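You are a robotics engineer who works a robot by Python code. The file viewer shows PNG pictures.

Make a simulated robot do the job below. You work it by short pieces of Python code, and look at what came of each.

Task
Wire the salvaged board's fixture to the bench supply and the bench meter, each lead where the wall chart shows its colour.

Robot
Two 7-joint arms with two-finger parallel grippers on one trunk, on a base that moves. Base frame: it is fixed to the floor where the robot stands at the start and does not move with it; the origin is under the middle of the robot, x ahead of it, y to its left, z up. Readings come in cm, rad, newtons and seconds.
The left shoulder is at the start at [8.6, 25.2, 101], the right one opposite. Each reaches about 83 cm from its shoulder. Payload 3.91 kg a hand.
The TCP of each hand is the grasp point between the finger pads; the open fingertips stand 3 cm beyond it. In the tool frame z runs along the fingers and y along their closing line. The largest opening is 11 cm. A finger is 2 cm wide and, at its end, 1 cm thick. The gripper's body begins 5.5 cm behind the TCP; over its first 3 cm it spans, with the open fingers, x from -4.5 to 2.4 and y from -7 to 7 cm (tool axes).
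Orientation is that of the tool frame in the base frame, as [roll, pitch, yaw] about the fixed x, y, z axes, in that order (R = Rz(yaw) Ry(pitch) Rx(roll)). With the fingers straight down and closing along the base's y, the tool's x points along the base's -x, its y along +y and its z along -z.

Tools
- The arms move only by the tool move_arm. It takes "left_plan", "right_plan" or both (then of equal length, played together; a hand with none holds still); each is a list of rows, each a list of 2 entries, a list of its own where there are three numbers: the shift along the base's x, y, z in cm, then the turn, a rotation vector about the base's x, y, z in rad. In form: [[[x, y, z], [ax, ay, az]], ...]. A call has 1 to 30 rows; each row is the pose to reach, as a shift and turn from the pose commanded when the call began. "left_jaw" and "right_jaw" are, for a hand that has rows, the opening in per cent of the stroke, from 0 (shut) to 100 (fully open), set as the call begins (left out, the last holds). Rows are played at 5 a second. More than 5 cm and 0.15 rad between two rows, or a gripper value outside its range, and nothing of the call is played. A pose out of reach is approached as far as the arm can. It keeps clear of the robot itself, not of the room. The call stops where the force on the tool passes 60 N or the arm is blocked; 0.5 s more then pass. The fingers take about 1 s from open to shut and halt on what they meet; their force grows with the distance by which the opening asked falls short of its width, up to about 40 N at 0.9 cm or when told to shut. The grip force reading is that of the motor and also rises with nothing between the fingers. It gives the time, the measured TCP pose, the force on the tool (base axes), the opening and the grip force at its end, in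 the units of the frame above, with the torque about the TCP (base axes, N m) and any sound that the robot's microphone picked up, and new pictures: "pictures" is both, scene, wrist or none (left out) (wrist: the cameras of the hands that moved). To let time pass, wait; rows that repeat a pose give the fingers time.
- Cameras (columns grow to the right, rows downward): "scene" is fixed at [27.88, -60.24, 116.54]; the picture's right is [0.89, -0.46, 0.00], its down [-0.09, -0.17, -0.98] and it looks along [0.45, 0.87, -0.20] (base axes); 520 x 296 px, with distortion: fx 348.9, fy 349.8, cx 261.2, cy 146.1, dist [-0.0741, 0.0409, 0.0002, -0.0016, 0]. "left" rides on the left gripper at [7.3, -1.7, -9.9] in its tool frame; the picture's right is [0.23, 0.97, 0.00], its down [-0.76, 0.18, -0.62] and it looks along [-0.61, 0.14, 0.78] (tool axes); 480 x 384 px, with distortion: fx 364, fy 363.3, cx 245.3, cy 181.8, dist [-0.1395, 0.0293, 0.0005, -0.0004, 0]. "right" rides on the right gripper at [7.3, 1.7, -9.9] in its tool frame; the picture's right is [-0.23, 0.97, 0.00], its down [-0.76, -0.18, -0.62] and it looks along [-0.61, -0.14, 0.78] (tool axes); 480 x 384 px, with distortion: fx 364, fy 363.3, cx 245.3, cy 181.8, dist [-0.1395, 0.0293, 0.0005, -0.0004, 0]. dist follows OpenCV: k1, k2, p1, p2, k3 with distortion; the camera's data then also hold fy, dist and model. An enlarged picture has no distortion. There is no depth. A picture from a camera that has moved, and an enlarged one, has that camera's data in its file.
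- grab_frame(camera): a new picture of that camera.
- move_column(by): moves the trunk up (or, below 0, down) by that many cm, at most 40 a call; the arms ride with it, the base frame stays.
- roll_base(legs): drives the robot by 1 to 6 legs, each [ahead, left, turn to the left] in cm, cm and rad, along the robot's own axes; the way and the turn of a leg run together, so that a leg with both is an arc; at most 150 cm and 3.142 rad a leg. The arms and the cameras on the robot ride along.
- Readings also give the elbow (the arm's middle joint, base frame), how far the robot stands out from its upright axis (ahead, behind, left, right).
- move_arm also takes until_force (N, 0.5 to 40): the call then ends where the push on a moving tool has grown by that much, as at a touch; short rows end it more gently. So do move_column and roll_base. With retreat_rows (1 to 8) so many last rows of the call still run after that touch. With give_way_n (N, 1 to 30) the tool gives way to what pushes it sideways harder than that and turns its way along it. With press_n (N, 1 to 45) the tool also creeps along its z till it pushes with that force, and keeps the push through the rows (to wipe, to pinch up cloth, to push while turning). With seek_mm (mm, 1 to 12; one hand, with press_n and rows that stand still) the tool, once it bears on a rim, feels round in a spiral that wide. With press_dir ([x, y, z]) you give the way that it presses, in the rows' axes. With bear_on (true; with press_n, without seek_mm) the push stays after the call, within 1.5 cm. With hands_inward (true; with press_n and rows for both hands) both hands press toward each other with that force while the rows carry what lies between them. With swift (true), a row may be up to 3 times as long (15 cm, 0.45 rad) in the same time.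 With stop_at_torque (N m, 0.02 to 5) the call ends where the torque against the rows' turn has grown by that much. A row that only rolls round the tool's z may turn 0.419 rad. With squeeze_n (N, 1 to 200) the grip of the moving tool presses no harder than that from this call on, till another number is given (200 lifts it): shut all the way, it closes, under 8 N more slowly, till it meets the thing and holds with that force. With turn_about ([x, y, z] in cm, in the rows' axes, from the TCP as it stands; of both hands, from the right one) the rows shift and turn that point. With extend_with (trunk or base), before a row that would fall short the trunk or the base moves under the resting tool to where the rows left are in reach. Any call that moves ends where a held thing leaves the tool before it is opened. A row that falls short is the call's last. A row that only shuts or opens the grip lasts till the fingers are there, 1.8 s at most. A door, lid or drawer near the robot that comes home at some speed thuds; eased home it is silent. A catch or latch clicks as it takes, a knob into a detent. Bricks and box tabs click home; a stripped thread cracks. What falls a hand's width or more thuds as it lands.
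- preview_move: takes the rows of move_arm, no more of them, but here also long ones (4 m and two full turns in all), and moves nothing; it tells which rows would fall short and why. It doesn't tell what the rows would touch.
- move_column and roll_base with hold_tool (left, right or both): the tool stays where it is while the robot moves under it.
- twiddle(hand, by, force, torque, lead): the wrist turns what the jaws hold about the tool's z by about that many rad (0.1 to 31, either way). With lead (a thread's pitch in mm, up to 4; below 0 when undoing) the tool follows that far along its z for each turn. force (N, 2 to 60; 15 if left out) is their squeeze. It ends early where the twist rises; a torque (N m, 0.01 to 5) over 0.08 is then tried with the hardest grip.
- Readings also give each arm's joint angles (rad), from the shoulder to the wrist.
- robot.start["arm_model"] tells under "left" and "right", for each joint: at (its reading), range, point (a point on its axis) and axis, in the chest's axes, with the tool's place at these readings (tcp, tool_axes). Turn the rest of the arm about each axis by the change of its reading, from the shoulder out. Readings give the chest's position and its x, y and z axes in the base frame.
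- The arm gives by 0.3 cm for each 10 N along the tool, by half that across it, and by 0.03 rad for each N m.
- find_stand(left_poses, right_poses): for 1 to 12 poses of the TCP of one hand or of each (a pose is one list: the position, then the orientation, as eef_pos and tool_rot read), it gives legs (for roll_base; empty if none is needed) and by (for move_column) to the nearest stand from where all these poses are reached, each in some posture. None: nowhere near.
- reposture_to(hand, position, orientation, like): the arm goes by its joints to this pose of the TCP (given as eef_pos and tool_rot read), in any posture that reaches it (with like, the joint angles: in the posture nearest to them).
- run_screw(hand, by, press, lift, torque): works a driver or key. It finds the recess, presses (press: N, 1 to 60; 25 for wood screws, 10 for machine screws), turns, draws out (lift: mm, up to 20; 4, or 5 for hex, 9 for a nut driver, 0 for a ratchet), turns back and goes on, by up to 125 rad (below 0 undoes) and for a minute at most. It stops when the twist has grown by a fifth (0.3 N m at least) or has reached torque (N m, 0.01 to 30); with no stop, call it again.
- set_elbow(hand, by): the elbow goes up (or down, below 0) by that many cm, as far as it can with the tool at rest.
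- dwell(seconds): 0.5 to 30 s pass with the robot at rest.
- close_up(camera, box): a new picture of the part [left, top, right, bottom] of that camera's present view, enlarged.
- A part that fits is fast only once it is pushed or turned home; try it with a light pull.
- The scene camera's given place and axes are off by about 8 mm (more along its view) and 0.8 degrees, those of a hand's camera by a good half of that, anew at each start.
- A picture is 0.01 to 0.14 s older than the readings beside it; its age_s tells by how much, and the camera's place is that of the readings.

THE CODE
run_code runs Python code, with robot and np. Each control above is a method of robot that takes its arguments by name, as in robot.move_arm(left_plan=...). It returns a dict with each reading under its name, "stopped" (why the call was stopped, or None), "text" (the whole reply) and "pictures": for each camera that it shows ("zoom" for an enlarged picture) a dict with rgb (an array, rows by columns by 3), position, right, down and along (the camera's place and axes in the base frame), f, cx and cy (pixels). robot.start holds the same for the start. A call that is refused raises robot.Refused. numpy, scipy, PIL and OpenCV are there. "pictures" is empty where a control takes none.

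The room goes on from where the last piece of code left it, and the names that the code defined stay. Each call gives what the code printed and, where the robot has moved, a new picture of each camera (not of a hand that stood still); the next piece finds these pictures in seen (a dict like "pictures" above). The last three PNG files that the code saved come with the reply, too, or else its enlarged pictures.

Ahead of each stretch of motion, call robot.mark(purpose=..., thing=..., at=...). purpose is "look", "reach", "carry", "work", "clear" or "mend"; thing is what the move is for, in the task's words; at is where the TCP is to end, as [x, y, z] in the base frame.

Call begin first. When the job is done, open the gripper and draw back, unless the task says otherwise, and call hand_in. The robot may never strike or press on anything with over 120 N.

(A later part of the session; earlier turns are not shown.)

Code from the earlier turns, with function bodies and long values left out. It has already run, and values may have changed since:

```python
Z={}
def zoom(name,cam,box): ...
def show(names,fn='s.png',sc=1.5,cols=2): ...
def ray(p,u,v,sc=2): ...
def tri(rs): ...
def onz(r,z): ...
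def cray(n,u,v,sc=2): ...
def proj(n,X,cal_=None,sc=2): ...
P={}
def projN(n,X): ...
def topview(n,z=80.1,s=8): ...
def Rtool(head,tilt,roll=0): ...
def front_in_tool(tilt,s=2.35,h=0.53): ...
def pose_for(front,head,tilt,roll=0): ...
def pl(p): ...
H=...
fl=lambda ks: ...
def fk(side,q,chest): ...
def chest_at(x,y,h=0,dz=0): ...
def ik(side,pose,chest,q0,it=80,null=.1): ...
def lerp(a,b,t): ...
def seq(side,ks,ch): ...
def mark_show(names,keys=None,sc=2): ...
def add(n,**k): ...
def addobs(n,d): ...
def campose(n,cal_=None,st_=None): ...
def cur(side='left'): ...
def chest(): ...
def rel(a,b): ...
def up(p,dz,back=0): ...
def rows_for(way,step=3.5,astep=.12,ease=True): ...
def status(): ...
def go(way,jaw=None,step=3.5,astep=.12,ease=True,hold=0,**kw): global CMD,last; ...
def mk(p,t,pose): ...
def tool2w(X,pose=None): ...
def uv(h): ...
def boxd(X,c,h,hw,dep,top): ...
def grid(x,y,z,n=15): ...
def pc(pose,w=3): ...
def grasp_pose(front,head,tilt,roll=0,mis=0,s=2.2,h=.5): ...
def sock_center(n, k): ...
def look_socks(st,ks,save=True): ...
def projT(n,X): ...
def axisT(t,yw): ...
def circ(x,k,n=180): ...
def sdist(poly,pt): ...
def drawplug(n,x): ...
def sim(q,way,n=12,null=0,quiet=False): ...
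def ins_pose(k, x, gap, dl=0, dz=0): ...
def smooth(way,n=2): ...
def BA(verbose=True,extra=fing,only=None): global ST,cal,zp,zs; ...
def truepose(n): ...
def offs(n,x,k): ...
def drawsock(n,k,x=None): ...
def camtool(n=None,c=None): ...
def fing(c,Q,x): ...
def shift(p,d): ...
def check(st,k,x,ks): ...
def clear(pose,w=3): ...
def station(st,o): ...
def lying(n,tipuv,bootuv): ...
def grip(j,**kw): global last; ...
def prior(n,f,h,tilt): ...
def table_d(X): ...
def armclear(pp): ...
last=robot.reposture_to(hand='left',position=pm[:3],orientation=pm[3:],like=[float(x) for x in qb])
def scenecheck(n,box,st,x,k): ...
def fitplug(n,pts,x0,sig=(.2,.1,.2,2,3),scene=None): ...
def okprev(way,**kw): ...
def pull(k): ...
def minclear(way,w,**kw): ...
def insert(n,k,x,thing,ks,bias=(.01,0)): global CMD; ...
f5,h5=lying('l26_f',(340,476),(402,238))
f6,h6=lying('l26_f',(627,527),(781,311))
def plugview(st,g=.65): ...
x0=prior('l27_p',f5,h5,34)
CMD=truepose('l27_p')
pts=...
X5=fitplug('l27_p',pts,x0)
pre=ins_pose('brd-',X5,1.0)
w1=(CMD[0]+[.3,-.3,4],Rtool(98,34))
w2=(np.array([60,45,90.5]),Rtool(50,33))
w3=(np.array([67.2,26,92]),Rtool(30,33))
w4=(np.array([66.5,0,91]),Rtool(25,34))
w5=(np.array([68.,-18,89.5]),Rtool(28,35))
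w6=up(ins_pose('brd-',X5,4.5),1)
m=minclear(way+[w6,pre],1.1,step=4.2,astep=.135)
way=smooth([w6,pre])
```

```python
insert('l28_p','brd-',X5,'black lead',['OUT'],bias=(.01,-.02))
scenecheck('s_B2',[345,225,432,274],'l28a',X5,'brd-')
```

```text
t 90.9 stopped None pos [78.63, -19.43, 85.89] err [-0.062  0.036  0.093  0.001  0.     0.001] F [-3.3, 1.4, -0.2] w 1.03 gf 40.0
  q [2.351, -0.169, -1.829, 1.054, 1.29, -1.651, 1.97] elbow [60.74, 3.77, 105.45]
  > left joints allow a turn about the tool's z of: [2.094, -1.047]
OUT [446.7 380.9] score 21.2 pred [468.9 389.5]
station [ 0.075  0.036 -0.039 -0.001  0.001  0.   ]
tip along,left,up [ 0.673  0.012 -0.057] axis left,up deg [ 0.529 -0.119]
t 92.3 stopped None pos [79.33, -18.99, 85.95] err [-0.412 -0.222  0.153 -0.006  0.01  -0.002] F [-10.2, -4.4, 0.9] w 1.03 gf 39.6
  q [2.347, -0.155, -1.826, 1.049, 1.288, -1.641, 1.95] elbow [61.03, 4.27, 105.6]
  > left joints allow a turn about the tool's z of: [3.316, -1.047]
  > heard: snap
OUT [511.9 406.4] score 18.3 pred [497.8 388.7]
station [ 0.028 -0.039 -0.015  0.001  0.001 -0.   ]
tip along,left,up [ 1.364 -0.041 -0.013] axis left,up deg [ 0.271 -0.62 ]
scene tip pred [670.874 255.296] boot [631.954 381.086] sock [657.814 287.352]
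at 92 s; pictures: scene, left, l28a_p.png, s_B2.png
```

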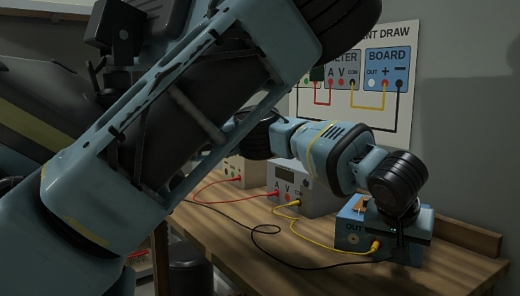

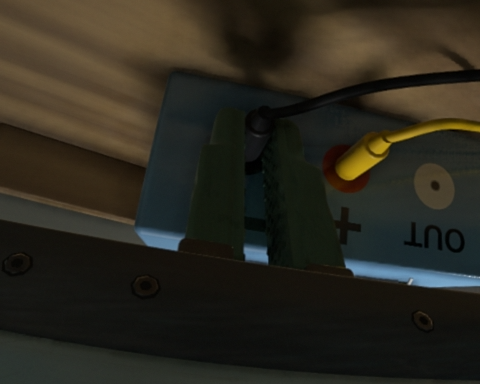

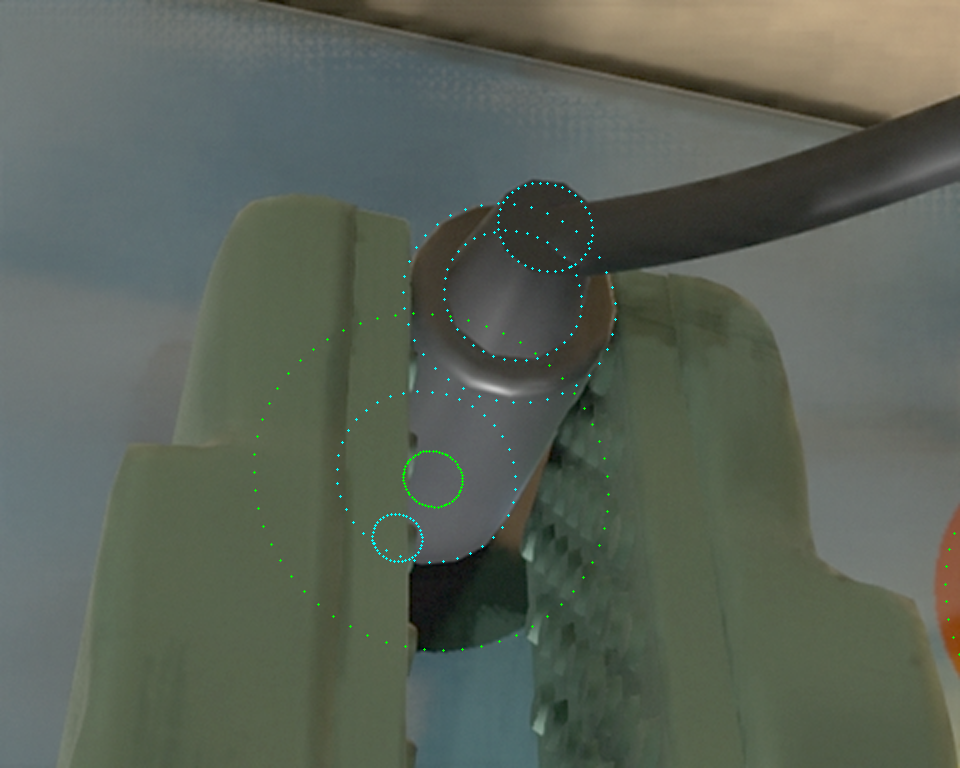

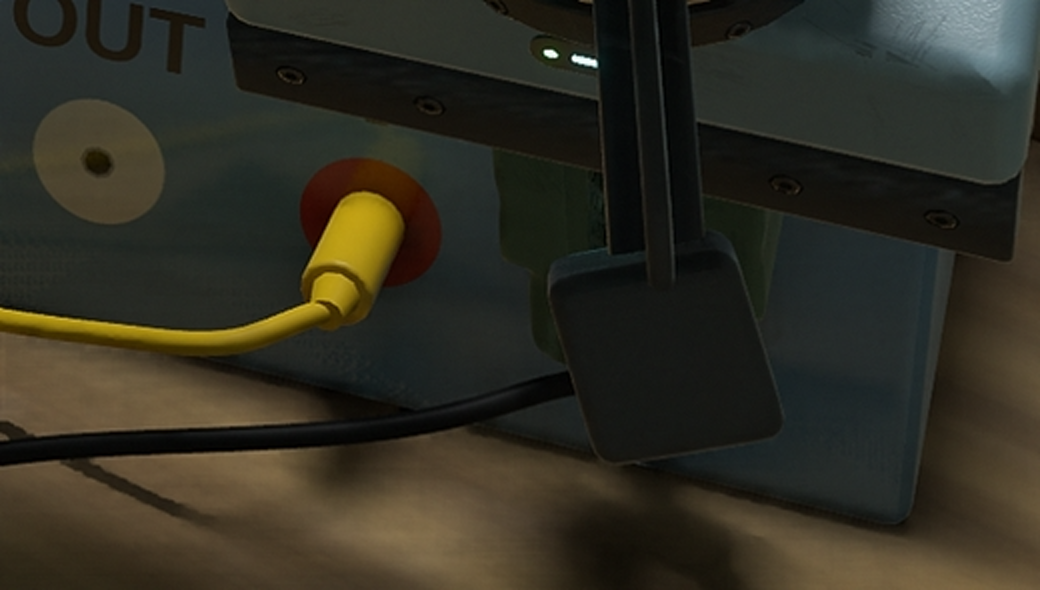

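```python
a,b=uv(H['brd-'])
go([shift(CMD,-a*.9)],step=.35,ease=False);tip,_=check('l29','brd-',X5,['OUT'])
Fp=np.array(last['left_force'])@a;print('pull',Fp);assert (tip-P['brd-'])@a>1.25 and Fp>2.3
G=grasp_pose(f6,h6,34,0,-4,s=2.3,h=.55);hov=up(G,2.5)
w1=shift(CMD,-a*1.0+[0,0,4.5]);w2=(np.array([69.,-6,90.5]),Rtool(30,35));w3=(np.array([67.5,26,90]),Rtool(30,33));w35=(np.array([58,46,89]),Rtool(55,33));w4=(G[0]+[.5,-.5,4],Rtool(98,34))
way=smooth([w1,w2,w3,w35,w4,hov])
m=minclear(way,3,step=4.5,astep=.135);assert min(m.values())>.6
okprev(way+[G],step=4.5,astep=.135)
mk('clear','black lead',w1);grip(26)
mk('reach','black lead',hov);go(way,step=4.5,astep=.135)
zoom('l30_f','left',[135,0,375,192]);mark_show(['l30_f'],['k1tip','k1b'])
zoom('s_all','scene',[230,165,440,284]);show(['s_all'],sc=2)
```

```text
t 93.0 stopped None pos [79.3, -19.02, 85.9] err [ 0.308  0.246  0.103  0.001 -0.007  0.004] F [3.0, 2.0, 1.9] w 1.03 gf 40.2
  q [2.347, -0.159, -1.827, 1.054, 1.276, -1.648, 1.963] elbow [60.86, 4.0, 105.33]
  > left joints allow a turn about the tool's z of: [2.443, -1.047]
OUT [507.5 389.4] score 21.4 pred [534.1 389.4]
station [ 0.086 -0.001 -0.047  0.     0.002 -0.   ]
tip along,left,up [ 1.408 -0.002 -0.049] axis left,up deg [0.469 0.322]
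pull 3.6055451189071834
{'sup': 10.2, 'met': 9.2, 'brd': 6.6, 'fing': 1.0, 'knob': 10.6, 'body': 8.0, 'tips': 2.5}
every row is in reach
t 94.8 stopped None pos [79.28, -19.0, 85.9] err [ 0.288  0.266  0.103 -0.007 -0.001 -0.004] F [-0.3, 0.3, -0.7] w 2.84 gf 0.0
  q [2.347, -0.15, -1.824, 1.065, 1.274, -1.642, 1.962] elbow [61.3, 4.43, 105.31]
  > left_mean force: [-0.2, 0.41, 0.13]
  > left joints allow a turn about the tool's z of: [2.967, -1.047]
t 100.1 stopped None pos [50.88, 51.94, 85.58] err [ 0.312  0.105  0.01   0.005  0.001 -0.003] F [0.4, 0.9, 0.9] w 2.84 gf 0.1
  q [1.93, 2.073, -1.4, 2.274, 1.161, -1.827, 2.218] elbow [24.54, 51.2, 104.59]
  > left joints allow a turn about the tool's z of: [5.411, -0.873]
l30_f k1tip 487.6 490.8
l30_f k1b 567.0 267.3
at 100 s; pictures: scene, left, l29_p.png, l30_f.png, s_all.png
```

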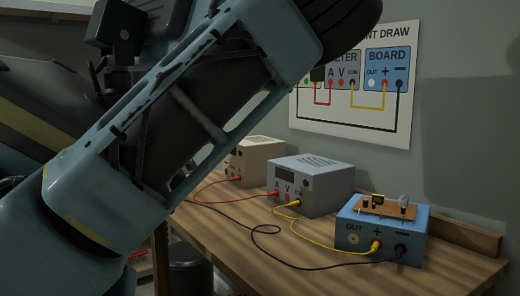

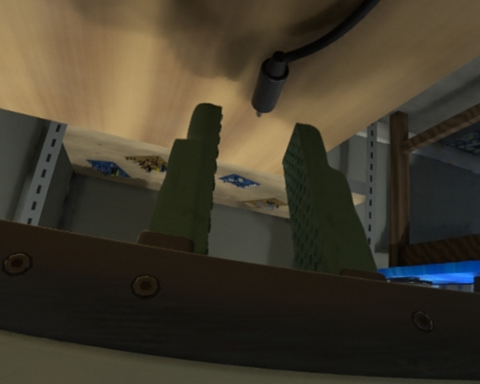

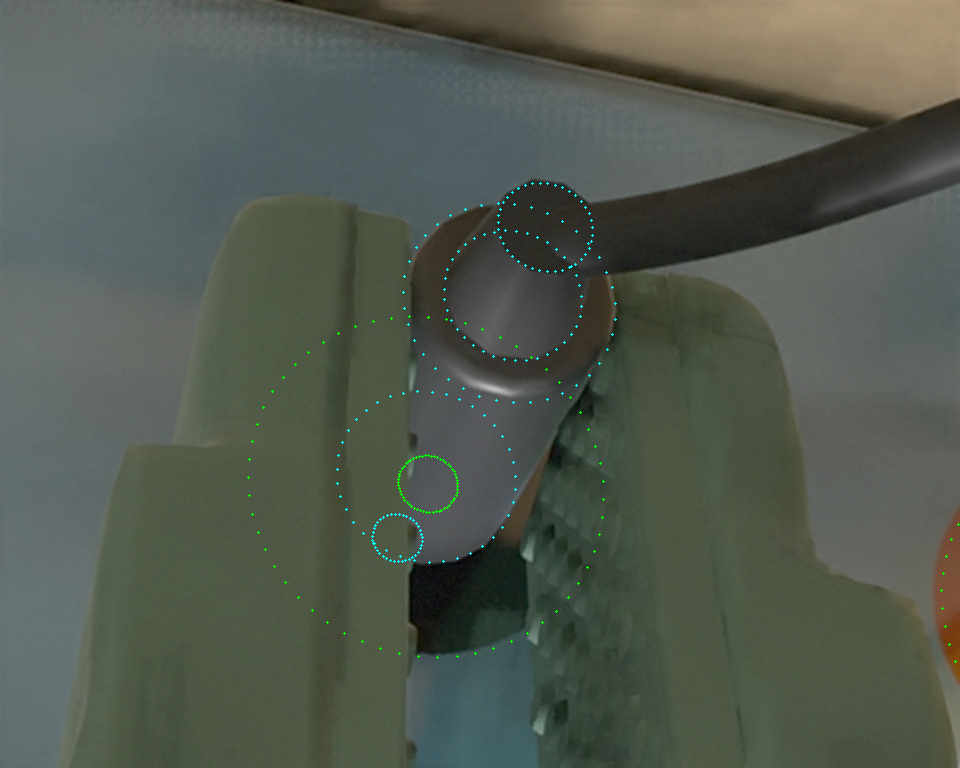

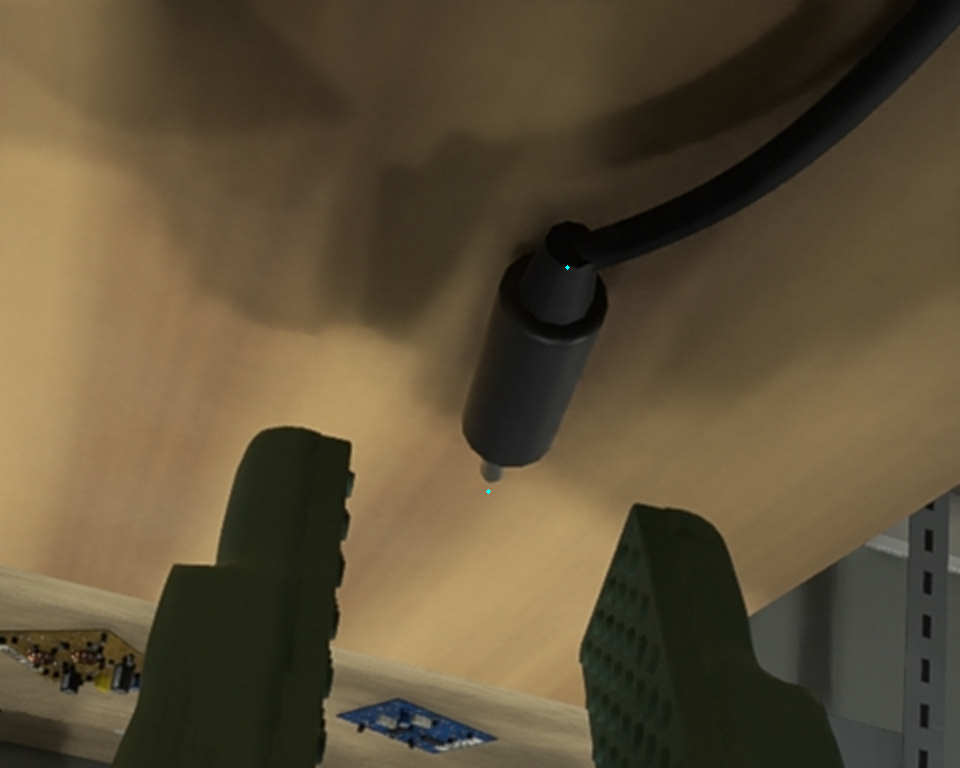

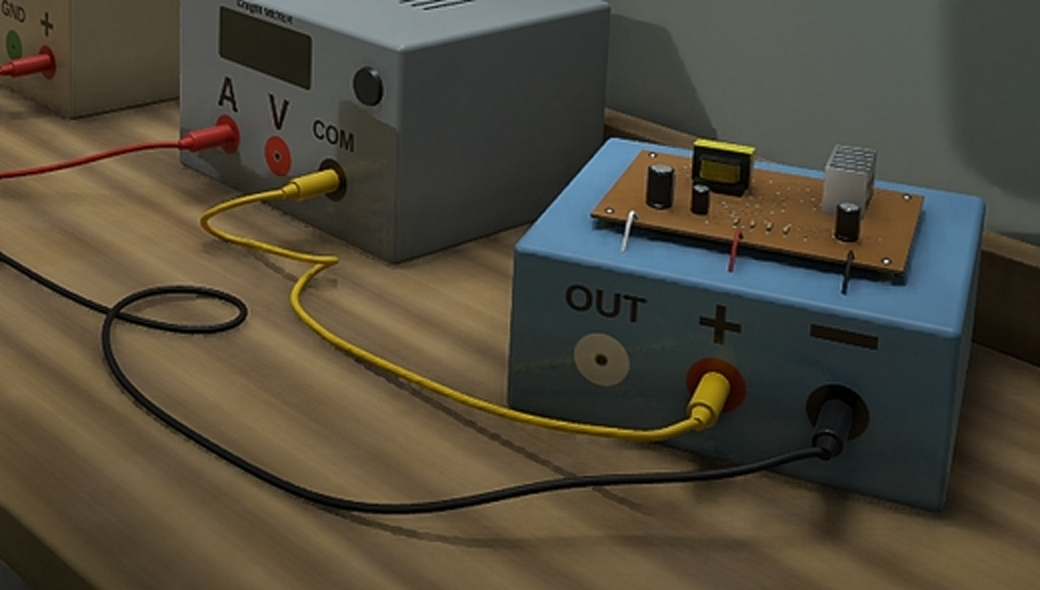

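```python
f7,h7=lying('l30_f',(491,476),(569,244));CMD=truepose('l30_f')
G=grasp_pose((f7+f6)/2,h7,34,0,-3,s=2.3,h=.55);print(pc(G,2.8))
mk('reach','black lead',G)
go([up(G,-.1)],step=.5,ease=False,until_force=2.5)
assert abs(cur()[0][2]-G[0][2])<.4
grip(0);plugview('l31',.45);print(pc(truepose('l31_p')))
```

```text
len 4.92 head 109.6 front [49.646 54.687 80.573]
{'sup': 14.93, 'met': 20.11, 'brd': 45.45, 'fing': 18.43, 'knob': 16.01, 'body': 5.55, 'tips': 0.05}
t 101.7 stopped None pos [50.34, 51.84, 83.08] err [-0.27   0.071  0.11   0.    -0.006  0.001] F [-0.2, 0.9, -0.4] w 2.84 gf 0.1
  q [1.836, 2.079, -1.428, 2.281, 1.143, -1.724, 2.293] elbow [25.12, 50.96, 106.04]
  > left joints allow a turn about the tool's z of: [5.411, -0.698]
t 102.2 stopped None pos [50.33, 51.83, 83.08] err [-0.28   0.061  0.11   0.    -0.006  0.001] F [0.8, -0.7, -0.2] w 1.01 gf 40.4
  q [1.836, 2.079, -1.428, 2.281, 1.143, -1.726, 2.293] elbow [25.12, 50.96, 106.04]
  > left_mean force: [-0.29, -0.18, -0.01]
  > left joints allow a turn about the tool's z of: [5.411, -0.698]
{'sup': 15.06, 'met': 20.22, 'brd': 45.5, 'fing': 18.45, 'knob': 16.13, 'body': 5.63, 'tips': 0.1}
at 102 s; pictures: scene, left, l31_p.png
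```

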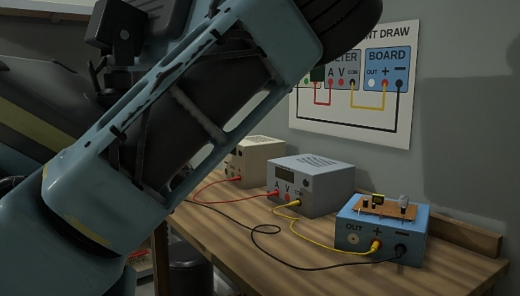

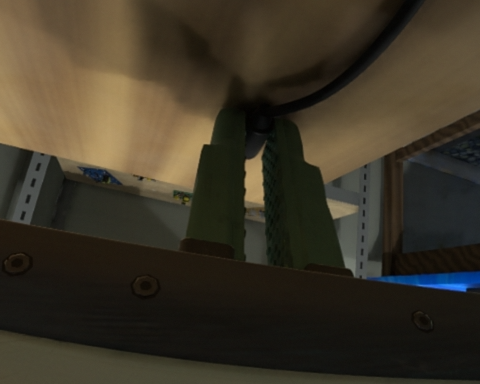

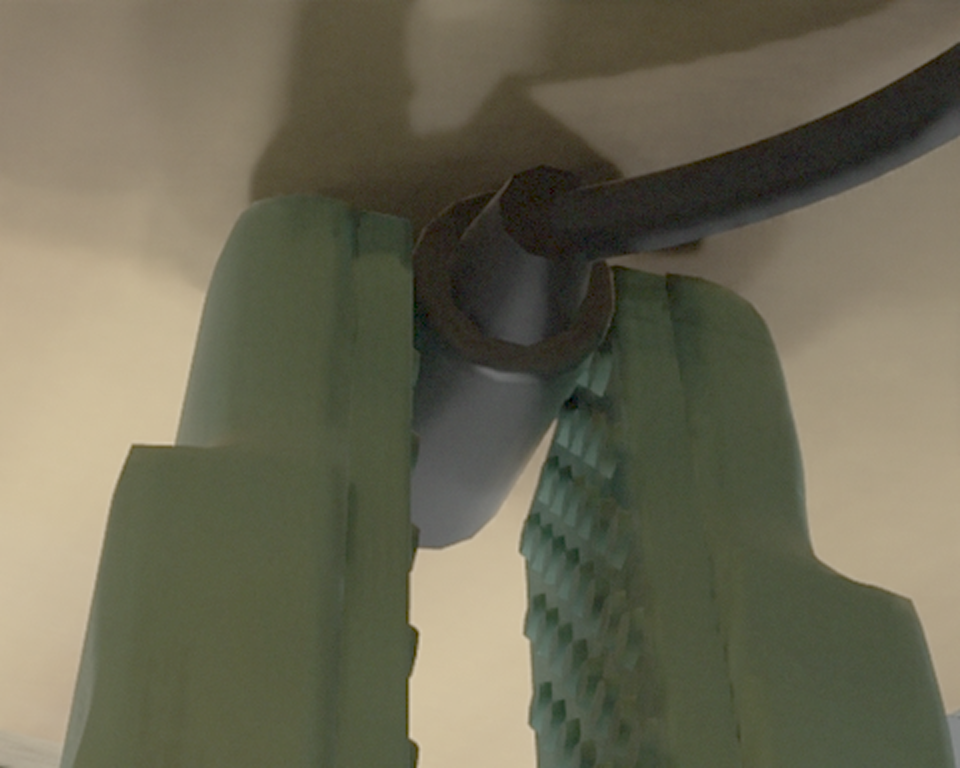

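```python
x0=prior('l31_p',f7,h7,34);print(x0);CMD=truepose('l31_p')
pts={'end':[(543,166),(516,175),(500,200),(503,229),(527,252),(572,172)],'base':[(452,285),(462,314),(490,338),(528,346),(563,332),(587,295)],'body':[(497,191),(457,201),(428,226),(614,300),(606,262),(437,548),(471,539),(497,510),(545,430),(601,342)]}
X6=fitplug('l31_p',pts,x0);print(tool2w(X6[:3],CMD)[2]-zp, 's,h',Rtool(0,X6[3])@(X6[:3]-[1,0,3]))
pre=ins_pose('sup-',X6,1.0);a,b=uv(H['sup-'])
w1=(CMD[0]+[.8,0,4],Rtool(98,34));w2=up(ins_pose('sup-',X6,4),1)
way=smooth([w1,w2,pre])
m=minclear(way,1.1,astep=.135);assert min(m.values())>.6
okprev(way+[ins_pose('sup-',X6,-2)],astep=.135)
mk('carry','black lead',pre);go(way,astep=.135,until_force=5)
tip,_=check('l32','sup-',X6,['supG'])
scenecheck('s_S2',[190,150,277,199],'l32',X6,'sup-')
```

```text
[-1.116  0.     3.839 34.     0.   ]
plug [-1.278 -0.021  3.954 34.932  0.456] tip [-2.426 -0.01   4.756] res [-0.8 -0.2  0.6  0.5  0.2 -0.8 -0.7 -0.8 -1.4 -1.1 -1.3  1.8  0.7  0.1 -0.5 -0.7 -1.9  0.2  0.5  1.3  0.2  0.4  0.2 -0.4  0.6  1.   0.5]
-0.007893933309162549 s,h [ 2.414 -0.021  0.522]
{'sup': 5.4, 'met': 19.5, 'brd': 45.5, 'fing': 3.2, 'knob': 8.1, 'body': 7.3, 'tips': 1.8}
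every row is in reach
t 110.2 stopped None pos [66.71, 52.22, 85.96] err [-0.185  0.079 -0.002  0.002 -0.003  0.003] F [0.7, -0.1, 0.7] w 1.01 gf 39.9
  q [1.897, 2.058, -1.396, 1.948, 1.518, -0.846, 0.255] elbow [25.27, 50.93, 105.27]
  > left joints allow a turn about the tool's z of: [3.142, -2.618]
supG [499.1 422.3] score 31.9 pred [500.  397.6]
station [ 0.006 -0.101 -0.009  0.002  0.     0.   ]
tip along,left,up [-1.182  0.121  0.041] axis left,up deg [0.042 0.046]
scene tip pred [394.492 261.497] boot [241.801 286.31 ] sock [431.393 258.066]
at 110 s; pictures: scene, left, l32_p.png, s_S2.png
```

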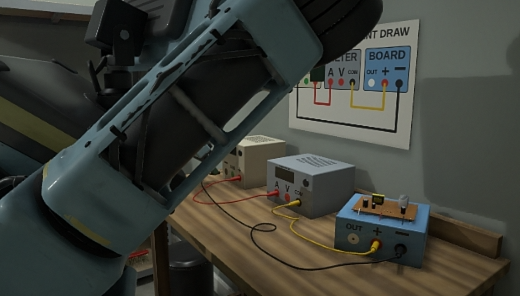

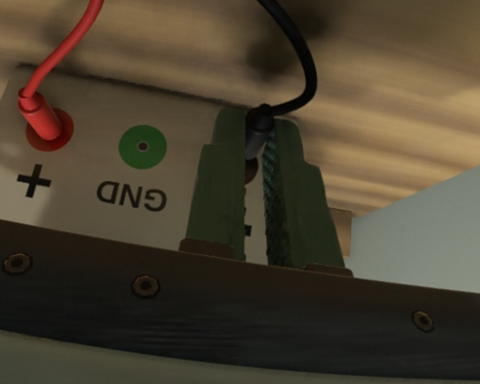

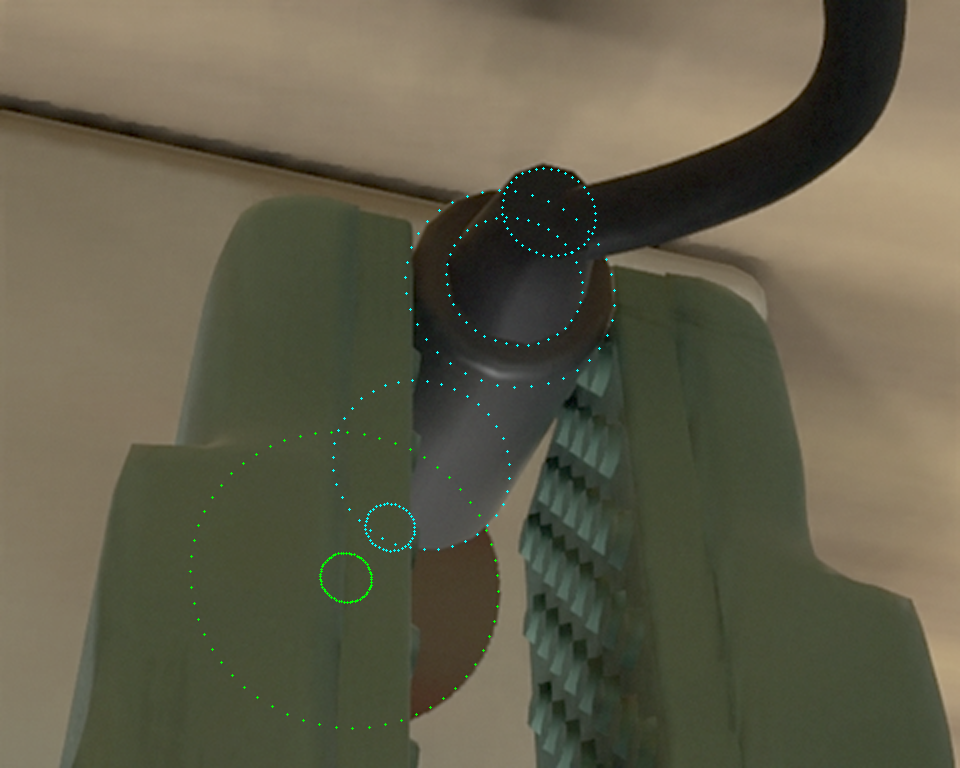

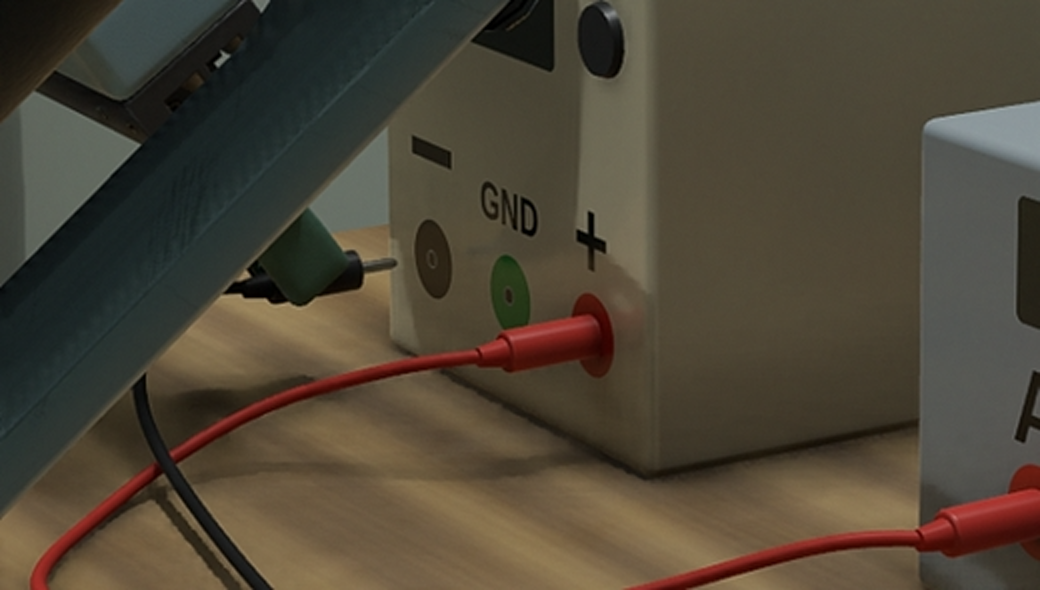

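```python
insert('l32_p','sup-',X6,'black lead',['supG'],bias=(.02,0))
scenecheck('s_S2',[190,150,277,199],'l32a',X6,'sup-')
```

```text
t 112.0 stopped None pos [68.56, 52.35, 86.01] err [-0.071  0.01   0.052 -0.001  0.001 -0.001] F [-2.7, -1.8, -0.5] w 1.01 gf 39.6
  q [1.885, 1.997, -1.375, 1.89, 1.518, -0.86, 0.257] elbow [27.08, 51.22, 104.69]
  > left joints allow a turn about the tool's z of: [3.142, -2.618]
supG [499.5 387.2] score 24.7 pred [492.4 400.4]
station [-0.027  0.052 -0.001 -0.001 -0.    -0.   ]
tip along,left,up [ 0.861  0.015 -0.06 ] axis left,up deg [-0.143 -0.056]
t 113.3 stopped None pos [69.35, 52.42, 85.97] err [-0.31  -0.028  0.012 -0.002  0.011 -0.001] F [-12.0, -3.2, 0.7] w 1.01 gf 40.0
  q [1.878, 1.969, -1.361, 1.862, 1.524, -0.88, 0.253] elbow [28.22, 51.33, 104.51]
  > left joints allow a turn about the tool's z of: [3.142, -2.618]
  > heard: snap
supG [467.2 403.5] score 27.1 pred [498.9 399.3]
station [ 0.085  0.03   0.03  -0.     0.001  0.   ]
tip along,left,up [ 1.483  0.015 -0.106] axis left,up deg [-0.015 -0.648]
scene tip pred [474.643 254.299] boot [325.325 276.659] sock [431.393 258.066]
at 113 s; pictures: scene, left, l32a_p.png, s_S2.png
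```

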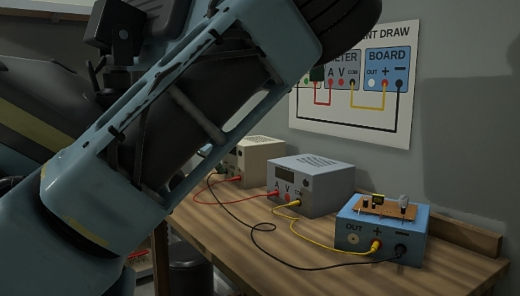

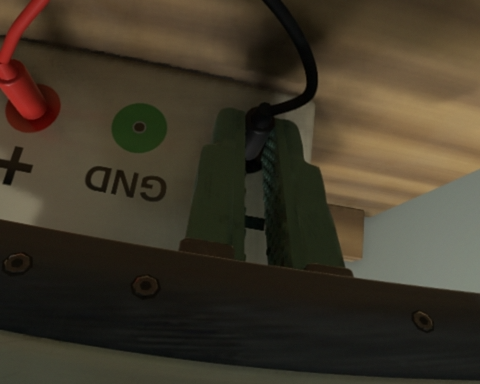

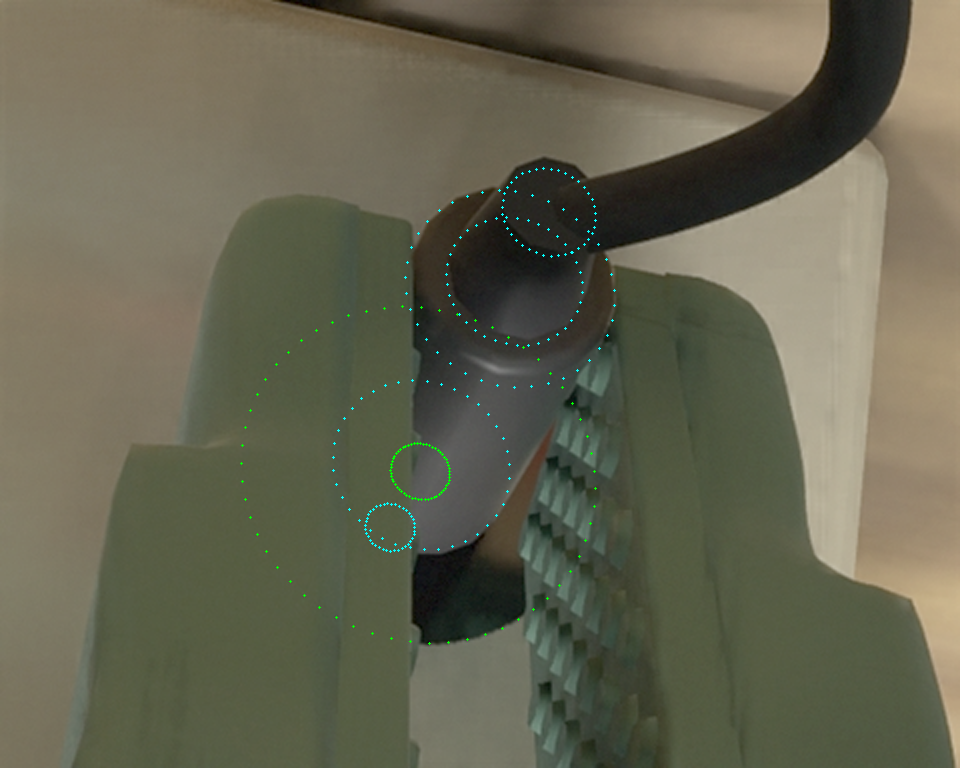

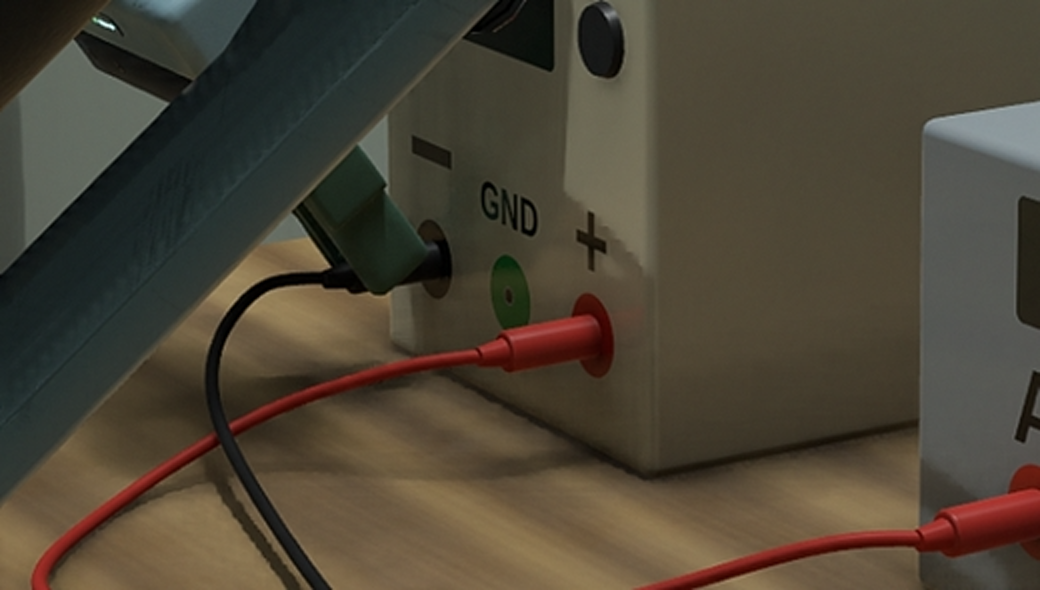

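```python
go([shift(CMD,-a*.74)],step=.35,ease=False);tip,_=check('l33','sup-',X6,['supG'])
Fp=np.array(last['left_force'])@a;print('pull',Fp);assert (tip-P['sup-'])@a>1.3 and Fp>2.3
w1=shift(CMD,-a*1.0+[0,0,4.5]);w2=(np.array([55.,50,103]),Rtool(0,20))
way=smooth([w1,w2]);okprev(way)
mk('clear','black lead',w2);grip(28)
go([w1]);go([w2],jaw=100)
zoom('e1','scene',[200,155,287,204]);zoom('e2','scene',[250,175,337,224]);zoom('e3','scene',[335,215,435,272]);show(['e1','e2','e3'],sc=2)
for n,k in[('e1','supG'),('e2','V'),('e3','OUT')]: print(k,proj(n,P[k]))
```

```text
t 114.1 stopped None pos [69.31, 52.43, 85.94] err [ 0.386  0.059 -0.018 -0.002 -0.003 -0.005] F [0.2, -3.3, 2.4] w 1.01 gf 40.2
  q [1.876, 1.981, -1.368, 1.873, 1.52, -0.859, 0.253] elbow [27.76, 51.61, 104.37]
  > left joints allow a turn about the tool's z of: [3.142, -2.618]
supG [468.3 410.2] score 29.4 pred [499.8 400.8]
station [ 0.113 -0.041  0.027  0.     0.002  0.   ]
tip along,left,up [ 1.418  0.027 -0.037] axis left,up deg [-0.11   0.119]
pull -0.14675077381650675
Traceback (most recent call last):
  File "code67", line 2, in <module>
    Fp=np.array(last['left_force'])@a;print('pull',Fp);assert (tip-P['sup-'])@a>1.3 and Fp>2.3
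                                                              ^^^^^^^^^^^^^^^^^^^^^^^^^^^^^^^^
AssertionError
at 114 s; pictures: scene, l33_p.png
```

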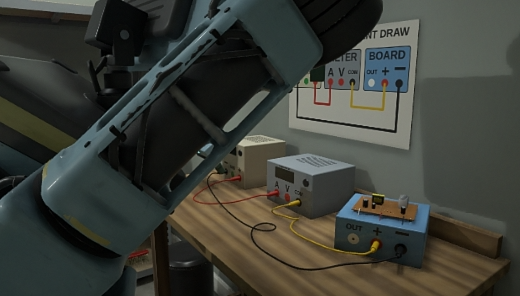

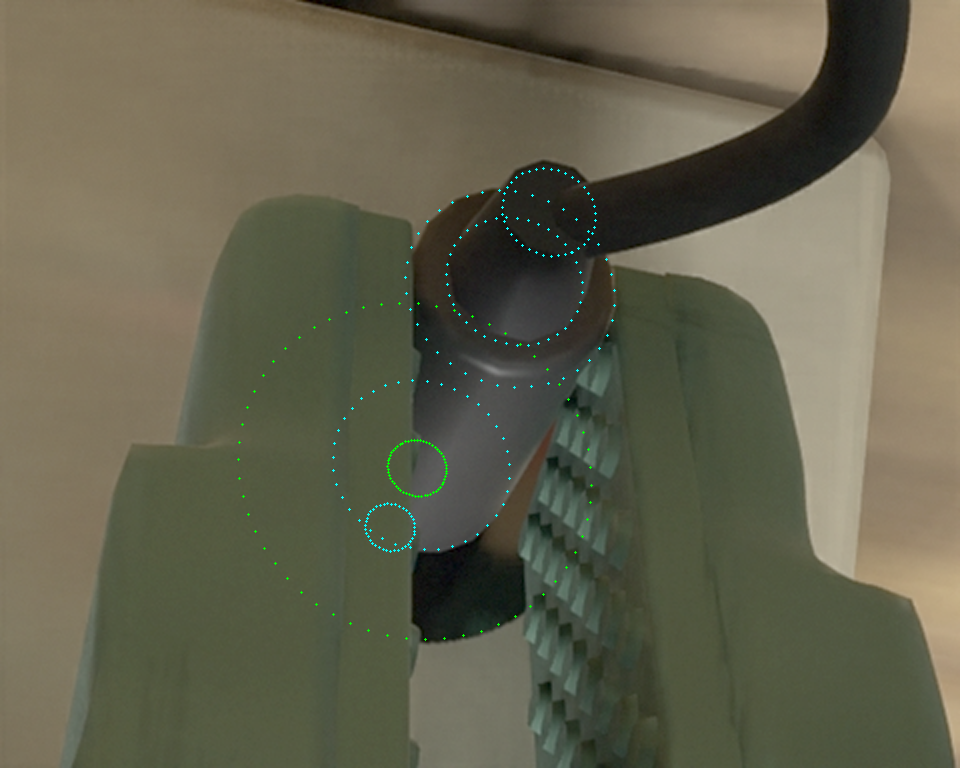

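```python
go([shift(CMD,-a*.19)],step=.35,ease=False);tip,_=check('l33','sup-',X6,['supG'])
Fp=np.array(last['left_force'])@a;print('pull',Fp);assert (tip-P['sup-'])@a>1.3 and Fp>2.3
w1=shift(CMD,-a*1.0+[0,0,4.5]);w2=(np.array([55.,50,103]),Rtool(0,20))
way=smooth([w1,w2]);okprev(way)
mk('clear','black lead',w2);grip(28)
go(way,jaw=100)
zoom('e1','scene',[200,155,287,204]);zoom('e2','scene',[250,175,337,224]);zoom('e3','scene',[335,215,435,272]);show(['e1','e2','e3'],sc=2)
for n,k in[('e1','supG'),('e2','V'),('e3','OUT')]: print(k,proj(n,P[k]))
```

```text
t 114.6 stopped None pos [69.18, 52.44, 85.92] err [ 0.445  0.089 -0.038 -0.    -0.01  -0.002] F [7.1, -0.6, -1.0] w 1.01 gf 39.7
  q [1.878, 1.988, -1.372, 1.88, 1.515, -0.848, 0.258] elbow [27.28, 51.71, 104.91]
  > left joints allow a turn about the tool's z of: [3.142, -2.618]
supG [506.  375.2] score 29.2 pred [498.6 395.1]
station [ 0.082  0.036  0.03  -0.001  0.001  0.   ]
tip along,left,up [ 1.428  0.025 -0.038] axis left,up deg [-0.011  0.543]
pull 6.998099907065225
every row is in reach
t 116.7 stopped None pos [69.17, 52.36, 86.06] err [ 0.435  0.009  0.102  0.002 -0.003 -0.004] F [0.8, 0.5, 0.1] w 3.11 gf 0.0
  q [1.874, 1.984, -1.368, 1.881, 1.511, -0.853, 0.258] elbow [27.87, 51.72, 104.81]
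  > left_mean force: [-0.14, 0.04, -0.14]
  > left joints allow a turn about the tool's z of: [3.142, -2.618]
t 118.8 stopped None pos [55.32, 49.79, 102.91] err [ 0.32  -0.21  -0.09   0.002 -0.005  0.004] F [-0.3, -0.4, 0.6] w 11.0 gf 0.0
  q [1.874, 2.208, -0.819, 1.944, 1.916, -1.6, 0.077] elbow [20.47, 49.36, 108.25]
  > left joints allow a turn about the tool's z of: [3.142, -3.142]
Traceback (most recent call last):
  File "code68", line 8, in <module>
    for n,k in[('e1','supG'),('e2','V'),('e3','OUT')]: print(k,proj(n,P[k]))
                                                               ~~~~^^^^^^^^
  File "code7", line 19, in proj
    o,R=campose(n,cal_);p=Z[n];q=R.T@(np.array(X)-o)
        ~~~~~~~^^^^^^^^
  File "code15", line 11, in campose
    c=(cal if cal_ is None else cal_)[CAM[n[0]]]+(ST if st_ is None else st_).get(n.split('_')[0],0)
                                      ~~~^^^^^^
KeyError: 'e'
at 119 s; pictures: scene, left, e1.png, e2.png, e3.png
```

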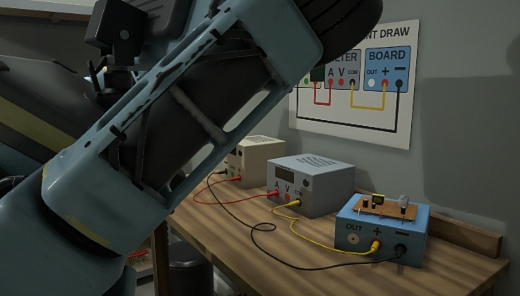

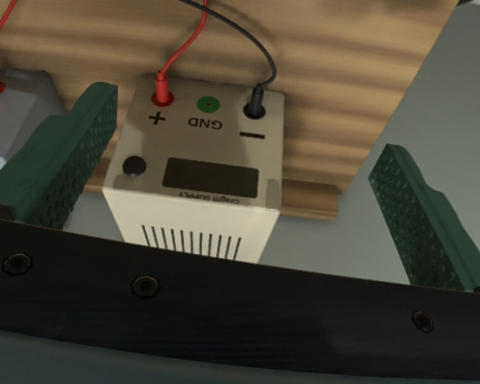

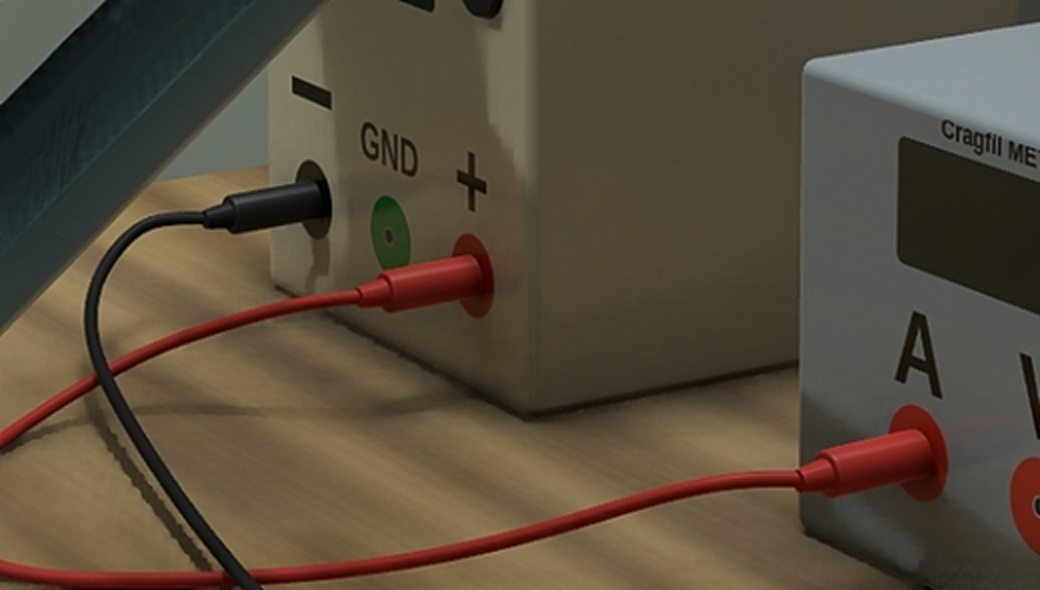

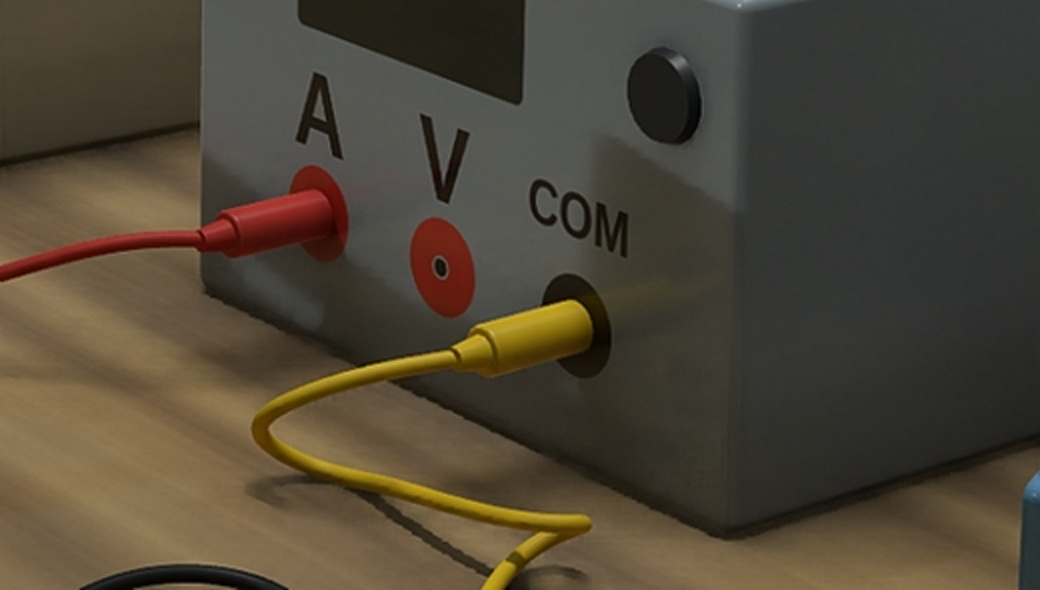

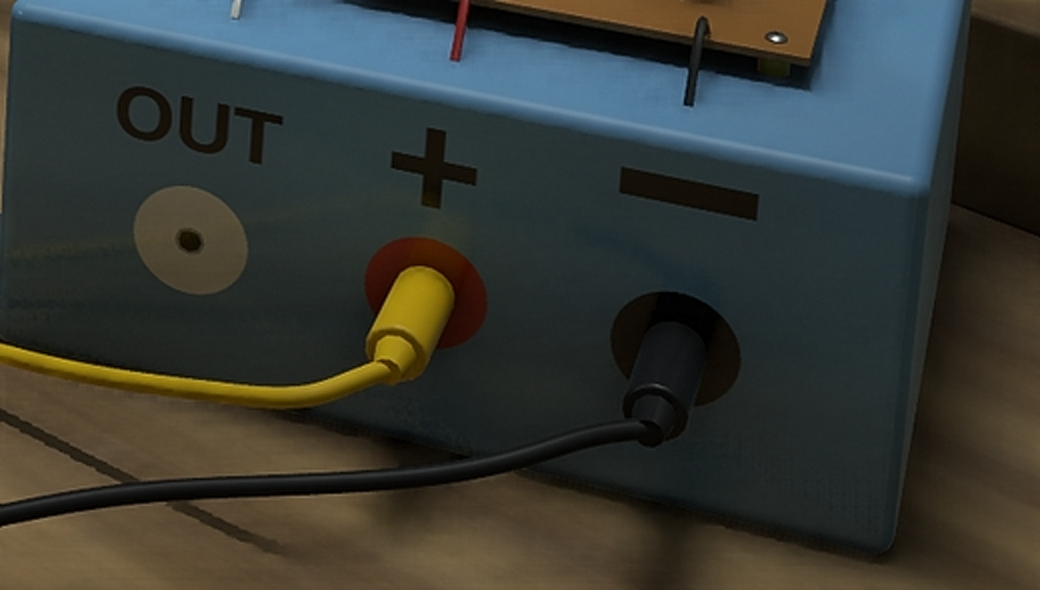

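```python
for n,k in[('e1','supG'),('e2','V'),('e3','OUT')]:
    Z['s_'+n]=Z[n];print(k,proj('s_'+n,P[k]))
zoom('r9_b','right',[215,65,345,169]);show(['r9_b'],sc=2)
```

```text
supG [388.872 235.623]
V [440.549 266.432]
OUT [189.676 240.225]
at 119 s; pictures: r9_b.png
```

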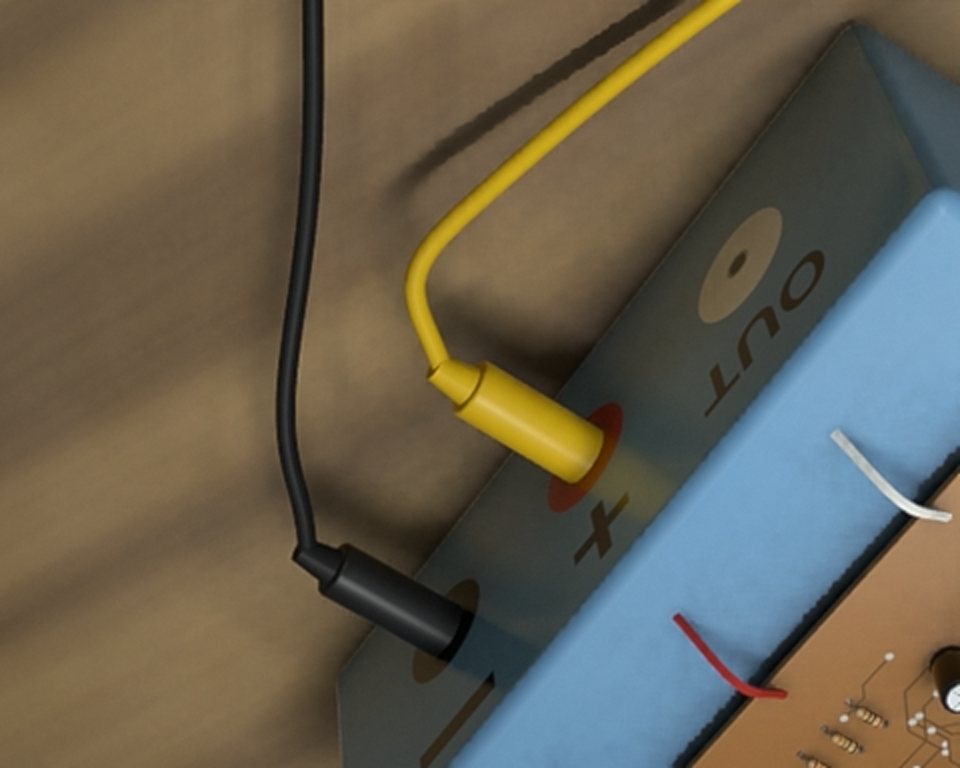

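Request:
hand_in()

```text
Handed in.
```

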